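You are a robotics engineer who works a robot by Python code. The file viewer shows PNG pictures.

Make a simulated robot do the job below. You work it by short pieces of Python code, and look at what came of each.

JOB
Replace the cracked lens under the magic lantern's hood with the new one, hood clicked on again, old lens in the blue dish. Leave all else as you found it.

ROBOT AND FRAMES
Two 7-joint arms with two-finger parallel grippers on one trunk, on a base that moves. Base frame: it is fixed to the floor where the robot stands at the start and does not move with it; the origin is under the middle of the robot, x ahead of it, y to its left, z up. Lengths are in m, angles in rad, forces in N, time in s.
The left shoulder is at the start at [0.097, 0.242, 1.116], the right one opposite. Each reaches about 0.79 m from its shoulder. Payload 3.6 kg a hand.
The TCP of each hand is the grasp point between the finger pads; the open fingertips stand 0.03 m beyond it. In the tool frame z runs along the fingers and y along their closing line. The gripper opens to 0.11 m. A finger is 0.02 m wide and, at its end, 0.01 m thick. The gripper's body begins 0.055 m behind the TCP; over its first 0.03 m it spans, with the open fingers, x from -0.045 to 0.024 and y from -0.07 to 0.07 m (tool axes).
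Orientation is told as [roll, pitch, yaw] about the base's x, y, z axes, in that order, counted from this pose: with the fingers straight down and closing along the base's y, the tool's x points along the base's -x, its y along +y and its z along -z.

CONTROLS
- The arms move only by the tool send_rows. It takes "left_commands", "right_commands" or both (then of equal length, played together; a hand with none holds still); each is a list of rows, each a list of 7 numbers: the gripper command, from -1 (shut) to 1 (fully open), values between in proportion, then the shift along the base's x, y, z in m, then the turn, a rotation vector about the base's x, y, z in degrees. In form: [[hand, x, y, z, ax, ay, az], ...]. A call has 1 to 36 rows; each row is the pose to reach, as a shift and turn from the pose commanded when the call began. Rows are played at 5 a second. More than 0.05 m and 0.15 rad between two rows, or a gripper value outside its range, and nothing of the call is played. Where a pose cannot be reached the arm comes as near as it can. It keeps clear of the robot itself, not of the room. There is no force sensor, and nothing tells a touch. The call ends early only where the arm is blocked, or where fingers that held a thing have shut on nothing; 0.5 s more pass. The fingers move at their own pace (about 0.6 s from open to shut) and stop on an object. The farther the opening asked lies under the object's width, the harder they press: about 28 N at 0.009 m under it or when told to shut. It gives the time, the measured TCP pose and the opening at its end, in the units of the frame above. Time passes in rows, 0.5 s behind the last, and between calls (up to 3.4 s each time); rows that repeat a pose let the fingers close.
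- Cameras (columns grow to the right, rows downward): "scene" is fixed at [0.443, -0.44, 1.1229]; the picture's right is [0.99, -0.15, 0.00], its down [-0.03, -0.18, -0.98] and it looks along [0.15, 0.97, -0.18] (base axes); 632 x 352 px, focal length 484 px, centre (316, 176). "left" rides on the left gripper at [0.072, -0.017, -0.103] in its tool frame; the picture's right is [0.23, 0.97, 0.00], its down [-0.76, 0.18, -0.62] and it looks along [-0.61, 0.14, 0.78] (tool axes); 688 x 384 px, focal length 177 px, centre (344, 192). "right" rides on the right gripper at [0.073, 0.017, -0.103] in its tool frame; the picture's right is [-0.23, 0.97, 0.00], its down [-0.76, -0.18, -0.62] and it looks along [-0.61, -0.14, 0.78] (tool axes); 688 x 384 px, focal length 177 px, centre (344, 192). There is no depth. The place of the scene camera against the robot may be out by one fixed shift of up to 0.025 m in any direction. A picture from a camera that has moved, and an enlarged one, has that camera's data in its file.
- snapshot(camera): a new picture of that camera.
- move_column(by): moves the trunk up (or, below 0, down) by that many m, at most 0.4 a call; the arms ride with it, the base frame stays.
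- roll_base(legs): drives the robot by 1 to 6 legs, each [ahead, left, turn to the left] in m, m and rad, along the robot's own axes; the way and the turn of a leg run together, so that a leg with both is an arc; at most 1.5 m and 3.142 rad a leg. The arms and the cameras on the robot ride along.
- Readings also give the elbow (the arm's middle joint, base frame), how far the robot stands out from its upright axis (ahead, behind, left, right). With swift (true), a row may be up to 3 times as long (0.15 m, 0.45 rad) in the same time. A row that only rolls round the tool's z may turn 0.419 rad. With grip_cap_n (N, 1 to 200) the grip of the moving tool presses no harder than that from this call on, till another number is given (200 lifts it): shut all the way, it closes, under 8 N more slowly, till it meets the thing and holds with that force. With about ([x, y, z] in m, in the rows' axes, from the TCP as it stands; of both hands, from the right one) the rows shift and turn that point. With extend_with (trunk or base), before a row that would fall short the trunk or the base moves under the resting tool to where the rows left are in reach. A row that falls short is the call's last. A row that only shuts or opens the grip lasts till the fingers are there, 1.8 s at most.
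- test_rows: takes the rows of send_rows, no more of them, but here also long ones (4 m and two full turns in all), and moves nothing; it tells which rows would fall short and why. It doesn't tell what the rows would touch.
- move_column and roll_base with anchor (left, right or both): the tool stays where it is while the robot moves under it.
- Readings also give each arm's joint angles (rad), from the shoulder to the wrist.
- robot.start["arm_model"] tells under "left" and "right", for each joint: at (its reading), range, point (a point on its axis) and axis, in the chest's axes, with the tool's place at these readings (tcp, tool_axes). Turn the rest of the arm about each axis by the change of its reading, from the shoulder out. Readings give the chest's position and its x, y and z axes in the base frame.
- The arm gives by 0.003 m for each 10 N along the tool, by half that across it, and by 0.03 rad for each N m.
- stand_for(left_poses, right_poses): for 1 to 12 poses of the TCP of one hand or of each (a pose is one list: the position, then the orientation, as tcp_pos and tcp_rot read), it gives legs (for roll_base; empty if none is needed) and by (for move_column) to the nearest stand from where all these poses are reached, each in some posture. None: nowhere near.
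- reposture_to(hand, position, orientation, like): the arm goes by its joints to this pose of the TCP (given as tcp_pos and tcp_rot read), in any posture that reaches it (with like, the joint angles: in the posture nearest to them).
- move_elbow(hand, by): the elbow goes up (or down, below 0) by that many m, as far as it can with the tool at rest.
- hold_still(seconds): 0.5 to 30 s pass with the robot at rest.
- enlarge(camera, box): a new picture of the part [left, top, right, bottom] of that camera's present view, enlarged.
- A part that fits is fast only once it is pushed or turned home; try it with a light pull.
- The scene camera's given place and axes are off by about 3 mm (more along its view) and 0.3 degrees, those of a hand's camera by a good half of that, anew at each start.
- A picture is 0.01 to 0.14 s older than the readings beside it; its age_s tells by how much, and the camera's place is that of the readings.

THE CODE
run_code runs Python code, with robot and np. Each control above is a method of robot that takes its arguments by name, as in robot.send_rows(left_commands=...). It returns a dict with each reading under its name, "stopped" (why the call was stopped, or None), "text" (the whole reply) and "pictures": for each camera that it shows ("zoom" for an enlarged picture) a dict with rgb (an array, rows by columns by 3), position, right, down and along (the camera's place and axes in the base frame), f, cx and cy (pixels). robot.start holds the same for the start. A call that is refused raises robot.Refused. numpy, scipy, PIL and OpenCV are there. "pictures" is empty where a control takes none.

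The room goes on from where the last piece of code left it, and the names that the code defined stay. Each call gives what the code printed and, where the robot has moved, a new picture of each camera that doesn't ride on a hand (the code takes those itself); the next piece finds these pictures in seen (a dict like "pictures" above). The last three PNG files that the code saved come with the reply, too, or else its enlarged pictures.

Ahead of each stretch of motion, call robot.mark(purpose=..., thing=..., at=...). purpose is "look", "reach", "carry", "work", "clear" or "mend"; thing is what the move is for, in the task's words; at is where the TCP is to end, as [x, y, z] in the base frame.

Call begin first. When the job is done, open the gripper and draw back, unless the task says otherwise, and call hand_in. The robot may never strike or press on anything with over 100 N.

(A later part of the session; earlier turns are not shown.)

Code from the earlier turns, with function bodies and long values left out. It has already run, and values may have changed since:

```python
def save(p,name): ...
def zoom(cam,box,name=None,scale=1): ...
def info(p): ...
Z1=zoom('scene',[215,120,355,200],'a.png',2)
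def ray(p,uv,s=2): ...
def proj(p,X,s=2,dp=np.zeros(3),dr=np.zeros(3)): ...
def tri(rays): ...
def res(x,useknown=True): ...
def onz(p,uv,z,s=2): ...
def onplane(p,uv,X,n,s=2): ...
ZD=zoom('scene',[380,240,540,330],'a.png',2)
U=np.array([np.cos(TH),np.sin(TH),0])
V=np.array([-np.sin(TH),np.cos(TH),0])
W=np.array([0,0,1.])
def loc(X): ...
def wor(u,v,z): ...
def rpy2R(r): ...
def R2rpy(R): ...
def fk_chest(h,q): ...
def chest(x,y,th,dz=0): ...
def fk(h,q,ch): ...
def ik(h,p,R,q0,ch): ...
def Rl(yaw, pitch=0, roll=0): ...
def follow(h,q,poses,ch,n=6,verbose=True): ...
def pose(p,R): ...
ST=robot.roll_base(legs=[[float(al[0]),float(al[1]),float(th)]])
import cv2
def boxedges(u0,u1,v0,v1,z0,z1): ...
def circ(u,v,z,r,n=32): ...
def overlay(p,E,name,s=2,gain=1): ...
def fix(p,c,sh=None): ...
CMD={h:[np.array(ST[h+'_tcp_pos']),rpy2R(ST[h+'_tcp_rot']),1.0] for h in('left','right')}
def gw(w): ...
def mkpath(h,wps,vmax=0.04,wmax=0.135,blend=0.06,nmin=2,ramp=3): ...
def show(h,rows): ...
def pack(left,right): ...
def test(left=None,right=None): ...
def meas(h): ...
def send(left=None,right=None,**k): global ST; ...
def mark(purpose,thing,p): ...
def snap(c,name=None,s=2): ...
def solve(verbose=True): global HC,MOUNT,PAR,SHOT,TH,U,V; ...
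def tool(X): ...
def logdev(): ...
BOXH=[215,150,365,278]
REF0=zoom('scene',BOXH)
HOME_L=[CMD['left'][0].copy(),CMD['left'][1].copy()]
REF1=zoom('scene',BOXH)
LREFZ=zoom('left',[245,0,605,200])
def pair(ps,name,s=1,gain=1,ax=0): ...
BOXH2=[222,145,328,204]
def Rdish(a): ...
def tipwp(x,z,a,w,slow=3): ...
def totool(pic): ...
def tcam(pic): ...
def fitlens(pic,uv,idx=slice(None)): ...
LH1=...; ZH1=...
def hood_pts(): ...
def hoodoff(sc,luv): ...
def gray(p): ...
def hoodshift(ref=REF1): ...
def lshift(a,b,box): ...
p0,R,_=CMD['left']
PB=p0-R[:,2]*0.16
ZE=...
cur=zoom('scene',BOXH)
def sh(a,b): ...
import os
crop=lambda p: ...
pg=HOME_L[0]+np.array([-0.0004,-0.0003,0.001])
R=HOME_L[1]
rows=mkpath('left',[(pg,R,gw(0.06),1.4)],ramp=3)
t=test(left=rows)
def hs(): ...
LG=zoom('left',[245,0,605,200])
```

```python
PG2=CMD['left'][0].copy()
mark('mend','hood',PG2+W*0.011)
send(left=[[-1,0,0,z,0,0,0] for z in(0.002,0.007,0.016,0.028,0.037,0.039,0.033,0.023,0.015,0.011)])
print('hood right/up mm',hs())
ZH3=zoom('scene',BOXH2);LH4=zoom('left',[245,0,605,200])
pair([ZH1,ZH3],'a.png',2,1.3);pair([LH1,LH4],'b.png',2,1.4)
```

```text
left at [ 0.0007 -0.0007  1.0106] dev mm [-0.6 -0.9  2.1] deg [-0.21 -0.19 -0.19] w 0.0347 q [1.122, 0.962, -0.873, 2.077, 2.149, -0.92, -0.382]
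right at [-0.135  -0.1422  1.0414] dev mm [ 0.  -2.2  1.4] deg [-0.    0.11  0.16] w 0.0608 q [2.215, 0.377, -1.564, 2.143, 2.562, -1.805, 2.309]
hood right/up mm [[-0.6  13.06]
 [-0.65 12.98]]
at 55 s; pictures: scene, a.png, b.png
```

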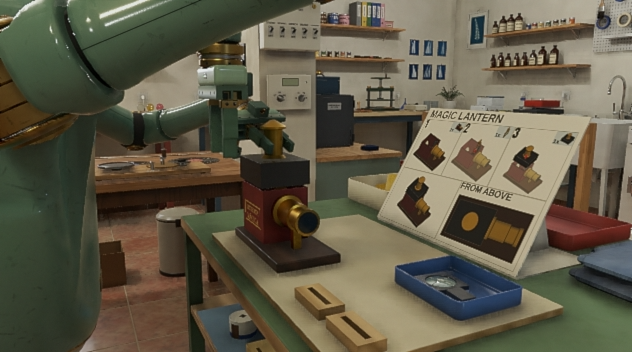

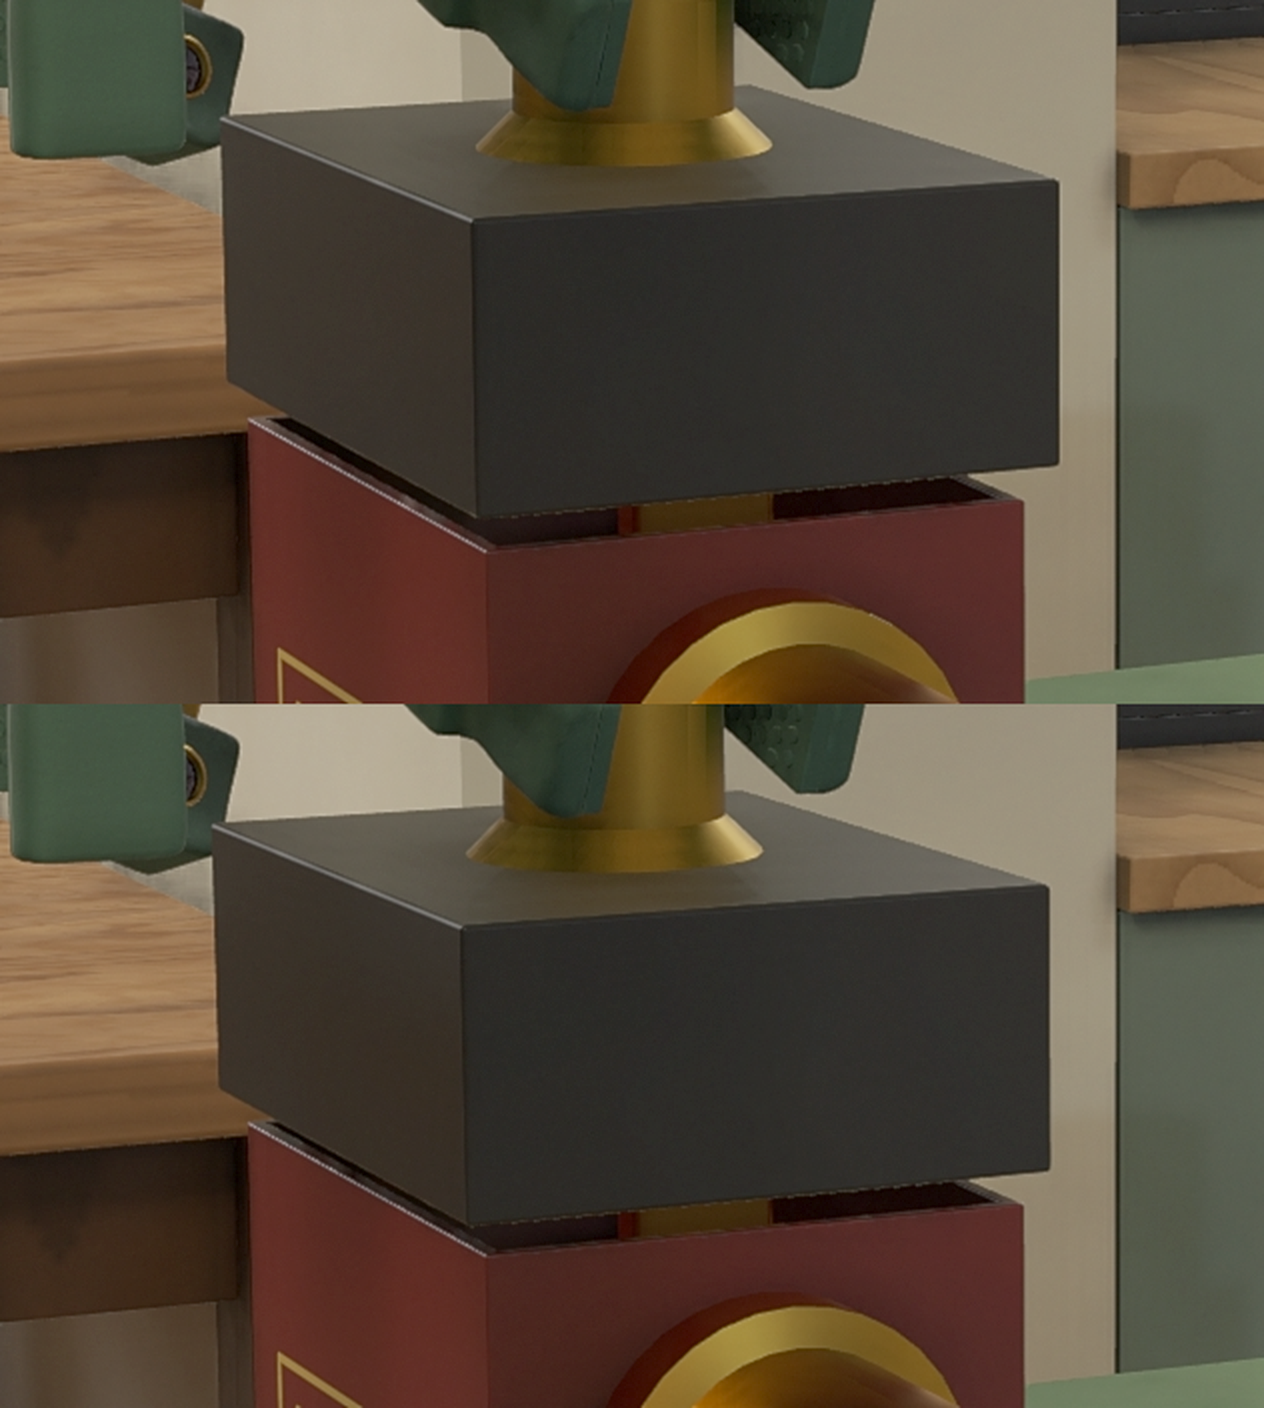

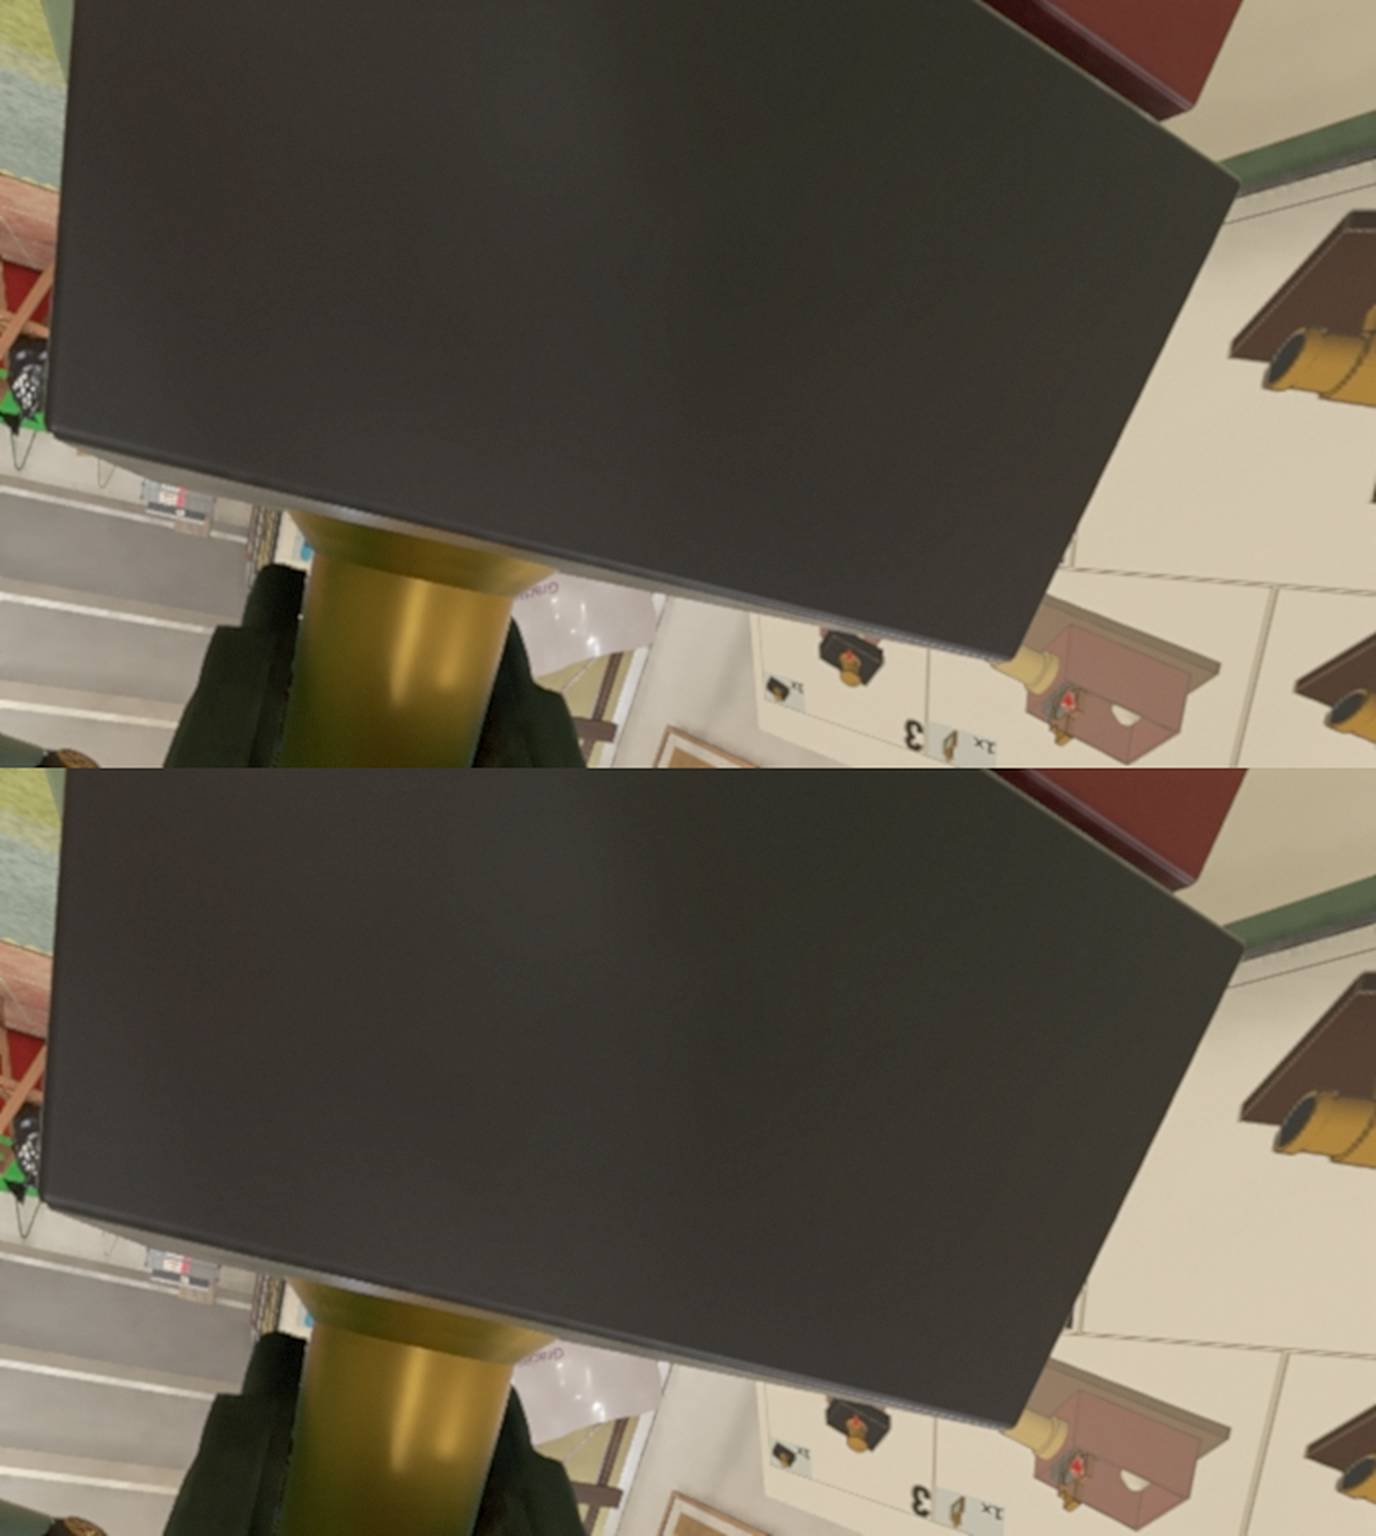

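```python
mark('work','hood',PG2-W*0.006)
d=-V*0.0007+U*0.0001
send(left=[[-1,*(d*k+W*z),0,0,0] for k,z in[(0.8,-0.0015),(1,-0.004),(1,-0.007),(1,-0.010)]])
h=hs();print('hood right/up mm',h)
if h[:,1].mean()<4.2:
    n=-h[:,1].mean()/1000
    send(left=[[-1,0,0,z,0,0,0] for z in(-0.002,-0.004,-0.006,n-0.0045)])
    h=hs();print('pressed',h)
    if abs(h[:,1].mean())<0.25:
        send(left=[[-1,0,0,z,0,0,0] for z in(0.003,0.0048,0.0054)])
        print('light pull',hs())
```

```text
left at [ 0.0003 -0.002   1.001 ] dev mm [-1.1 -1.6  2.5] deg [-0.1  -0.13 -0.07] w 0.0347 q [1.101, 0.955, -0.876, 2.07, 2.135, -0.911, -0.401]
right at [-0.1351 -0.1422  1.0414] dev mm [-0.1 -2.2  1.4] deg [-0.    0.11  0.16] w 0.0608 q [2.215, 0.377, -1.564, 2.143, 2.562, -1.805, 2.309]
hood right/up mm [[0.6  2.3 ]
 [0.38 2.39]]
left at [ 0.0001 -0.0022  0.999 ] dev mm [-1.3 -1.8  7.3] deg [-0.22 -0.15 -0.01] w 0.0347 q [1.091, 0.955, -0.874, 2.068, 2.135, -0.908, -0.412]
right at [-0.1354 -0.1425  1.0414] dev mm [-0.4 -2.5  1.4] deg [-0.    0.11  0.16] w 0.0608 q [2.215, 0.377, -1.566, 2.143, 2.56, -1.805, 2.309]
pressed [[ 0.01 -0.03]
 [-0.05  0.03]]
left at [ 0.0004 -0.0018  0.9995] dev mm [-1.  -1.4  2.4] deg [-0.08 -0.25 -0.09] w 0.0347 q [1.096, 0.956, -0.874, 2.073, 2.131, -0.908, -0.403]
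right at [-0.1352 -0.1424  1.0416] dev mm [-0.2 -2.4  1.6] deg [-0.    0.11  0.16] w 0.0608 q [2.217, 0.377, -1.564, 2.142, 2.562, -1.805, 2.309]
light pull [[-0.1   1.1 ]
 [-0.07  1.05]]
at 59 s; pictures: scene, 159_zoom.png, 161_zoom.png, 163_zoom.png
```

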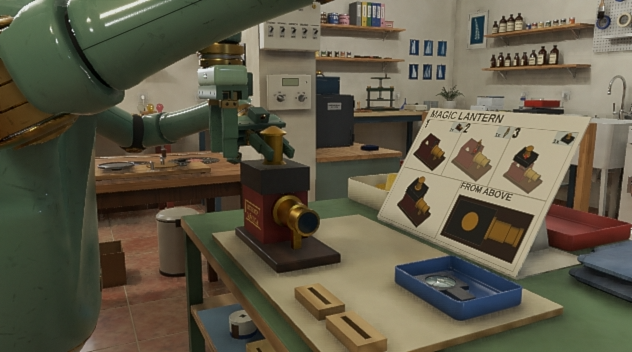

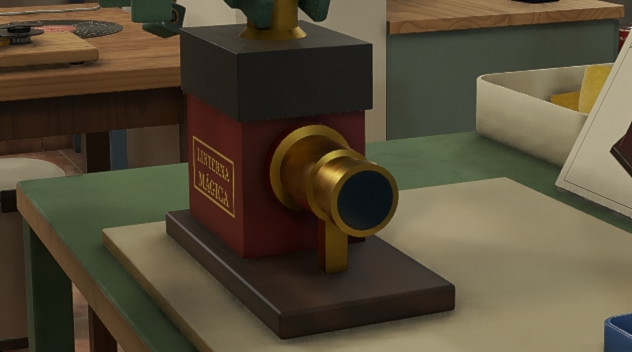

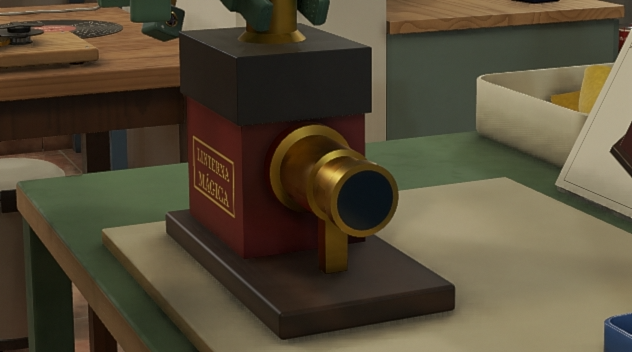

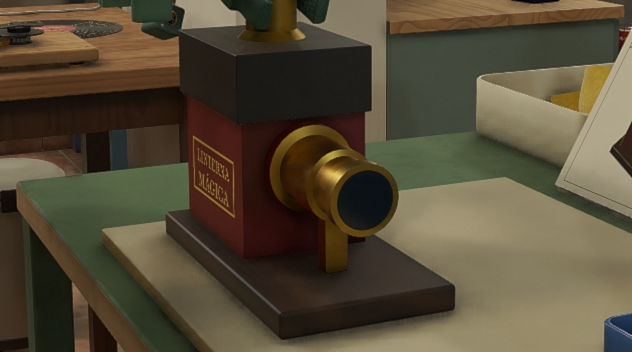

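```python
print(hs(), 'cmd rel home',(loc(CMD['left'][0])-loc(HOME_L[0]))*1000)
b=zoom('left',[245,0,605,200])
for nm,a in(('vs regrip',LG),('vs lifted',LH4),('vs first grip',LREFZ)):
    try: print(nm,'far',lshift(a,b,(10,245,110,310)),'hood',lshift(a,b,(150,250,280,298)),'corner',lshift(a,b,(470,300,515,340)),'card',lshift(a,b,(615,125,680,225)))
    except cv2.error as e: print(nm,'no match')
Q={'13.2':[1.129,0.958,-0.874,2.073,2.142,-0.923,-0.365],'3.0':[1.105,0.956,-0.876,2.073,2.129,-0.913,-0.386],'press':[1.093,0.956,-0.874,2.072,2.126,-0.908,-0.4],'pull':[1.094,0.956,-0.874,2.075,2.124,-0.906,-0.396],'pull2':[1.094,0.956,-0.874,2.075,2.124,-0.908,-0.394],
'regrip .9':[1.103,0.96,-0.885,2.072,2.135,-0.902,-0.41],'13.0':[1.122,0.962,-0.873,2.077,2.149,-0.92,-0.382],'2.35':[1.101,0.955,-0.876,2.07,2.135,-0.911,-0.401],'press b':[1.091,0.955,-0.874,2.068,2.135,-0.908,-0.412],'1.08':[1.096,0.956,-0.874,2.073,2.131,-0.908,-0.403]}
ch=(np.array(ST['chest position']),np.array(ST['chest axes']).T)
for k,q in Q.items(): print(k,np.round(loc(fk('left',q,ch)[0])*1000,1))
print(ST['text'])
z=zoom('scene',BOXH2);overlay(z,[],'a.png',gain=1.3)
```

```text
[[-0.1   1.1 ]
 [-0.08  1.03]] cmd rel home [-0.3701 -0.8703  0.555 ]
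vs regrip far [ 0.32 -0.42] hood [0.08 0.3 ] corner [0.13 0.19] card [ 0.9  -0.09]
vs lifted far [-0.3   1.35] hood [-0.18  0.27] corner [0.16 0.21] card [-6.89 17.58]
vs first grip far [ 2.37 -0.5 ] hood [-0.43  0.21] corner [ 3.02 -0.78] card [ 7.81 -5.19]
13.2 [   1.1   -0.8 1012.3]
3.0 [  -0.    -1.5 1003. ]
press [ -0.1  -1.2 999.5]
pull [  -0.7   -1.8 1000.4]
pull2 [  -0.8   -1.7 1000.1]
regrip .9 [  -0.5   -1.4 1000.3]
13.0 [  -1.    -0.5 1011. ]
2.35 [   0.    -1.6 1001.9]
press b [  0.1  -1.2 999. ]
1.08 [  -0.6   -1.6 1001.1]
clock: 58.6
left_tcp_pos: [0.4923, 0.4933, 0.9995]
left_tcp_rot: [0.011, -1.189, -1.111]
left_gripper_width: 0.0347
left_joint angles: [1.096, 0.956, -0.874, 2.073, 2.131, -0.908, -0.403]
left_elbow: [0.1724, 0.8013, 1.0048]
right_tcp_pos: [0.4036, 0.3193, 1.0416]
right_tcp_rot: [0.0, 0.002, 0.299]
right_gripper_width: 0.0608
right_joint angles: [2.217, 0.377, -1.564, 2.142, 2.562, -1.805, 2.309]
right_elbow: [0.5088, 0.0517, 1.2396]
left joints allow a turn about the tool's z of: [2.967, -4.189]
trunk travel left (down, up): [-0.233, 0.53]
robot x, y, heading: [0.0632, 0.2587, 0.288]
stands out: [0.528, 0.325, 0.56, 0.384]
chest position: [0.1344, 0.282, 1.1201]
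chest axes: [[0.9355, 0.281, -0.2142], [-0.2877, 0.9577, -0.0001], [0.2051, 0.0617, 0.9768]]
at 59 s; pictures: a.png
```

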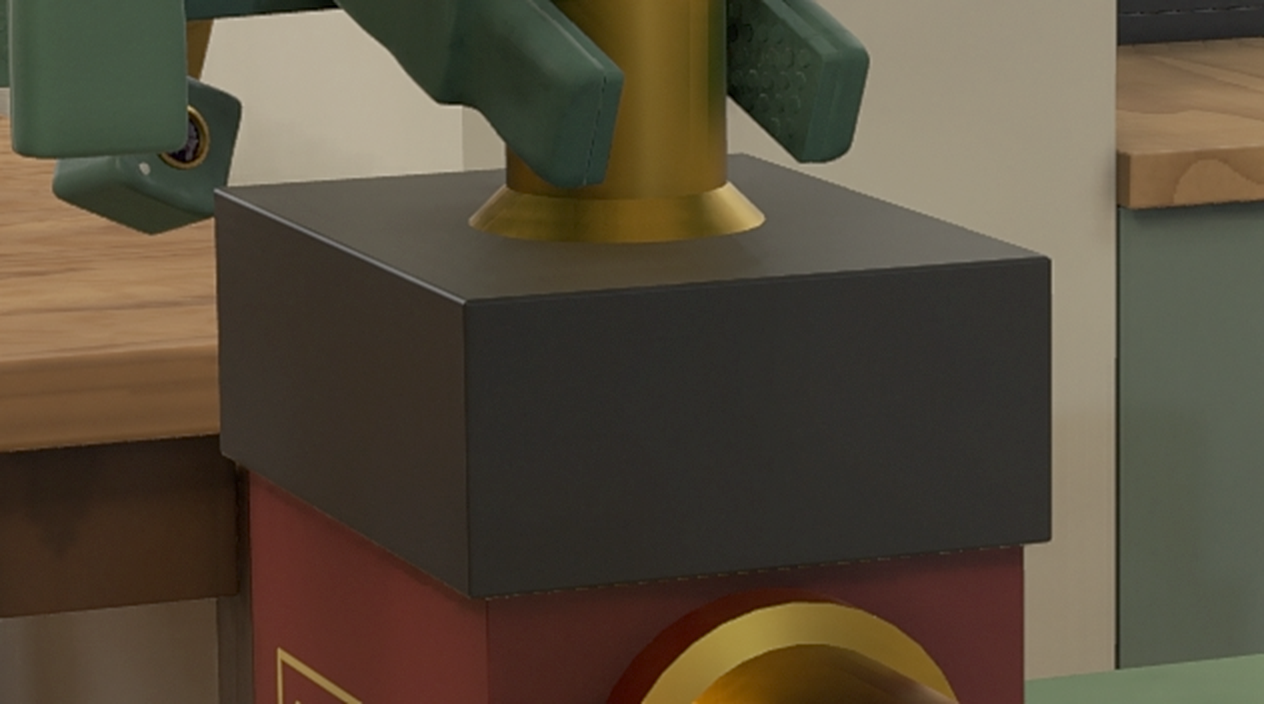

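```python
def rel(): return round((CMD['left'][0]-HOME_L[0])[2]*1000,2)
def quiet(**k):
    import io,contextlib
    with contextlib.redirect_stdout(io.StringIO()): send(**k)
    b=zoom('left',[245,0,605,200])
    try: ex=(lshift(LG,b,(615,125,680,225)),lshift(LG,b,(150,250,280,298)))
    except cv2.error: ex=None
    h=hs();print('t',ST['clock'],'cmd',rel(),'hood right/up',h.mean(0).round(2),'card,hood px',ex,'stop',ST['stopped'],'right u',round(loc(meas('right')[0])[0]*1000,1));return h.mean(0)
mark('mend','hood',HOME_L[0]+W*0.003)
h=quiet(left=[[-1,0,0,z,0,0,0] for z in(0.002,0.008,0.019,0.030,0.035,0.030,0.021,0.013,0.009,0.0055,0.002)])
if h[1]<4.2:
    mark('work','hood',HOME_L[0]-W*0.007)
    for step in(0.003,0.0022,0.0022,0.0022):
        h=quiet(left=[[-1,0,0,-step/2,0,0,0],[-1,0,0,-step,0,0,0]])
        if ST['stopped']: break
z=zoom('scene',BOXH2);overlay(z,[],'a.png',gain=1.3)
```

```text
t 61.4 cmd 2.56 hood right/up [-0.46  2.22] card,hood px (array([ 1.58, -2.32]), array([0.05, 0.7 ])) stop None right u -135.1
t 61.9 cmd -0.44 hood right/up [-0.1  0.9] card,hood px (array([ 0.48, -0.19]), array([0.04, 0.73])) stop None right u -135.1
t 62.5 cmd -2.64 hood right/up [-0.02 -0.02] card,hood px (array([-1.02,  1.43]), array([0.03, 0.54])) stop None right u -135.2
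t 63.0 cmd -4.84 hood right/up [-0.02 -0.02] card,hood px (array([-0.65,  1.15]), array([0.04, 0.71])) stop None right u -135.3
t 63.6 cmd -7.04 hood right/up [-0.02 -0.01] card,hood px (array([-0.13,  0.63]), array([0.07, 0.97])) stop None right u -137.3
at 64 s; pictures: scene, a.png
```

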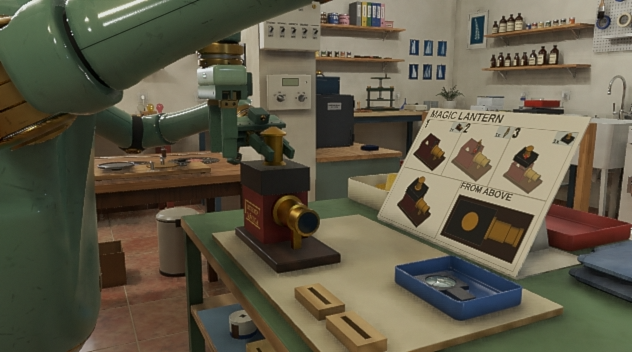

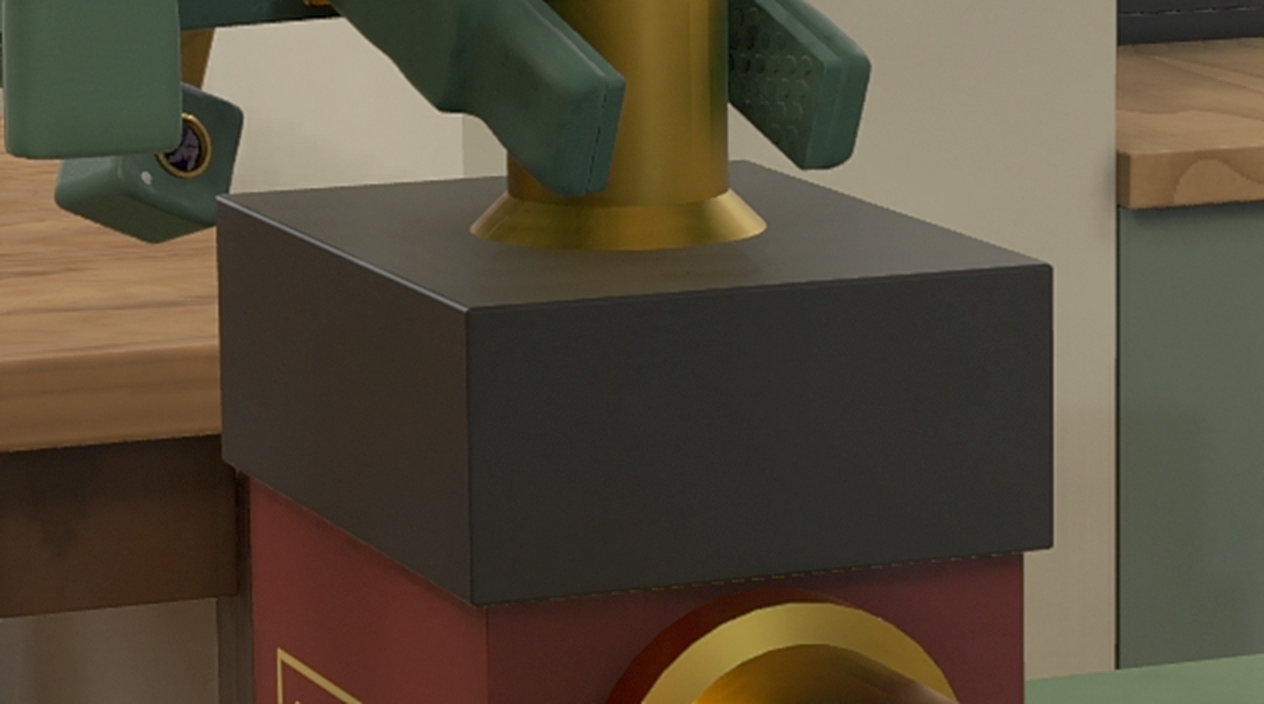

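```python
mark('clear','hood',PB)
h=quiet(left=[[-1,0,0,z,0,0,0] for z in(0.001,0.0022,0.0033)])
if abs(h[1])<0.25:
    h=quiet(left=[[gw(0.075),0,0,0,0,0,0]])
z=zoom('scene',BOXH2);overlay(z,[],'a.png',gain=1.3)
```

```text
t 64.5 cmd -3.74 hood right/up [-0.02 -0.02] card,hood px (array([-0.24,  0.36]), array([-0.02,  1.08])) stop None right u -137.3
t 65.1 cmd -3.74 hood right/up [-0.04  0.06] card,hood px None stop None right u -137.0
at 65 s; pictures: scene, a.png
```

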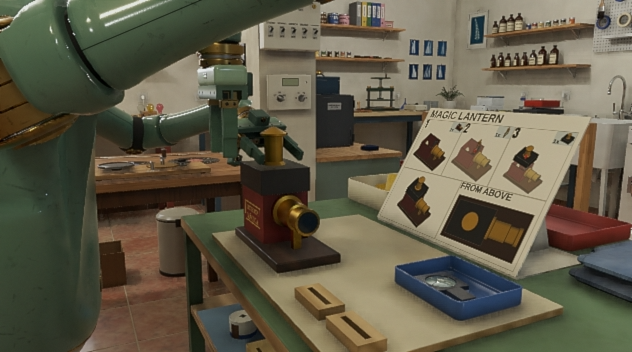

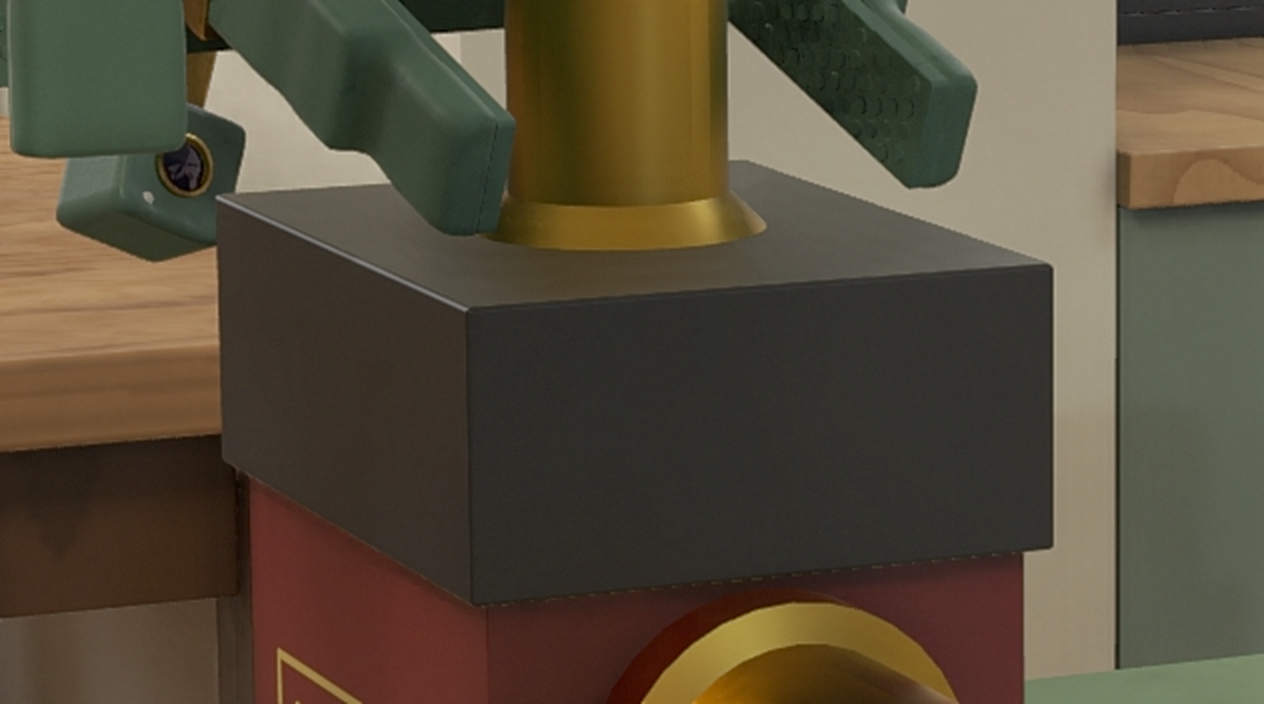

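```python
rows=mkpath('left',[(PB,CMD['left'][1],1.0,1.5)],ramp=3)
send(left=rows)
ZE=zoom('scene',[215,120,355,200]);pair([Z1,ZE],'a.png',2)
print(hs())
print('first -> now',[ (lshift(Z1,ZE,b)*[1,-1]*0.92/Z1['f']*1000).round(2) for b in[(215,20,330,90),(390,190,440,225),(400,295,440,325),(195,315,240,345),(290,330,385,350)]])
```

```text
left at [-0.0257  0.1471  1.0604] dev mm [-1.1  0.8  2.1] deg [ 0.13 -0.13  0.21] w 0.11 q [0.972, 1.379, -0.609, 2.012, 2.779, -1.178, -0.712]
right at [-0.1368 -0.1414  1.0411] dev mm [-1.8 -1.4  1.1] deg [-0.    0.11  0.16] w 0.0608 q [2.217, 0.377, -1.564, 2.142, 2.564, -1.805, 2.309]
[[ 0.03 -0.07]
 [-0.04  0.01]]
first -> now [array([-0.09,  0.04]), array([-0.01, -0.01]), array([-0.01, -0.  ]), array([-0.1 ,  0.25]), array([-0.02,  0.01])]
at 67 s; pictures: scene, a.png
```

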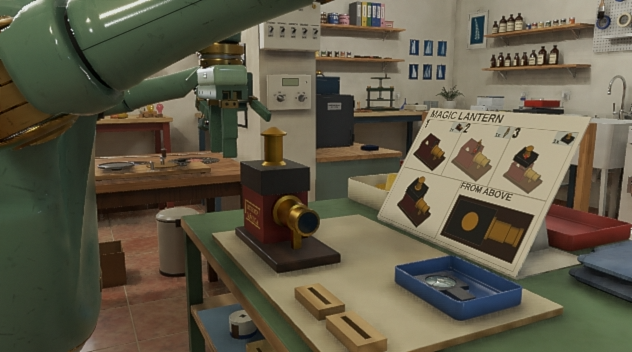

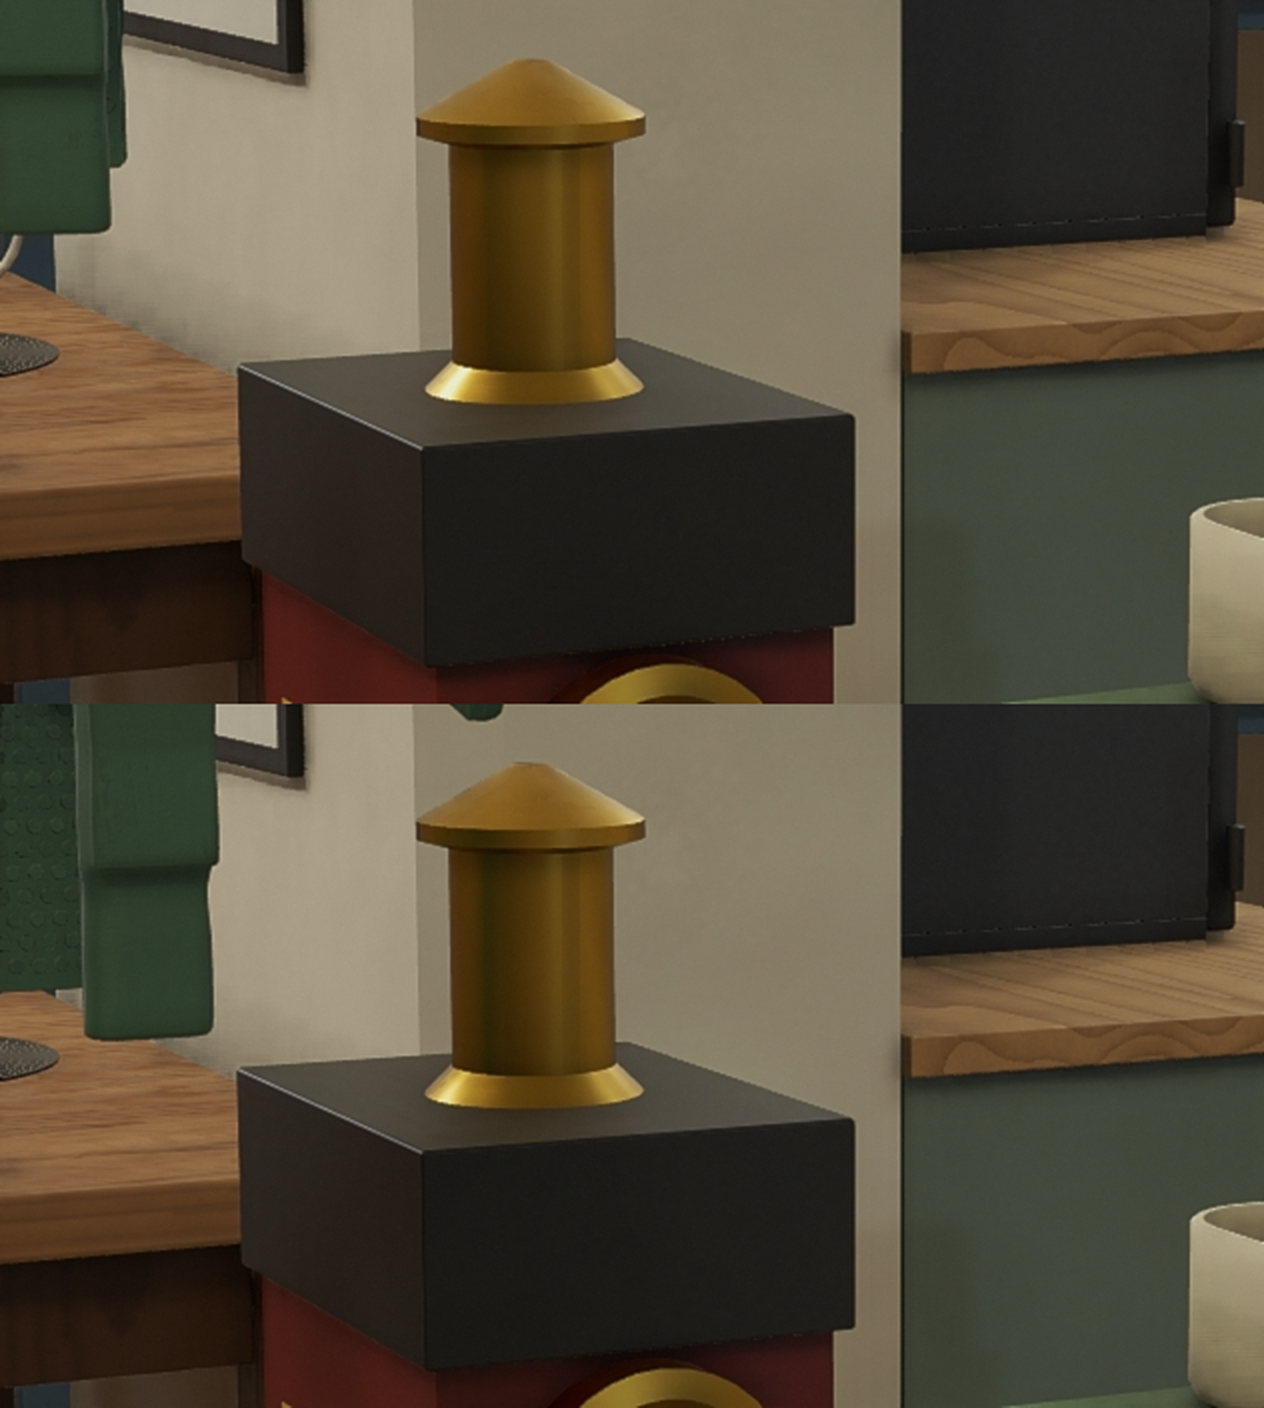

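Request:
hand_in()

```text
Handed in.
```

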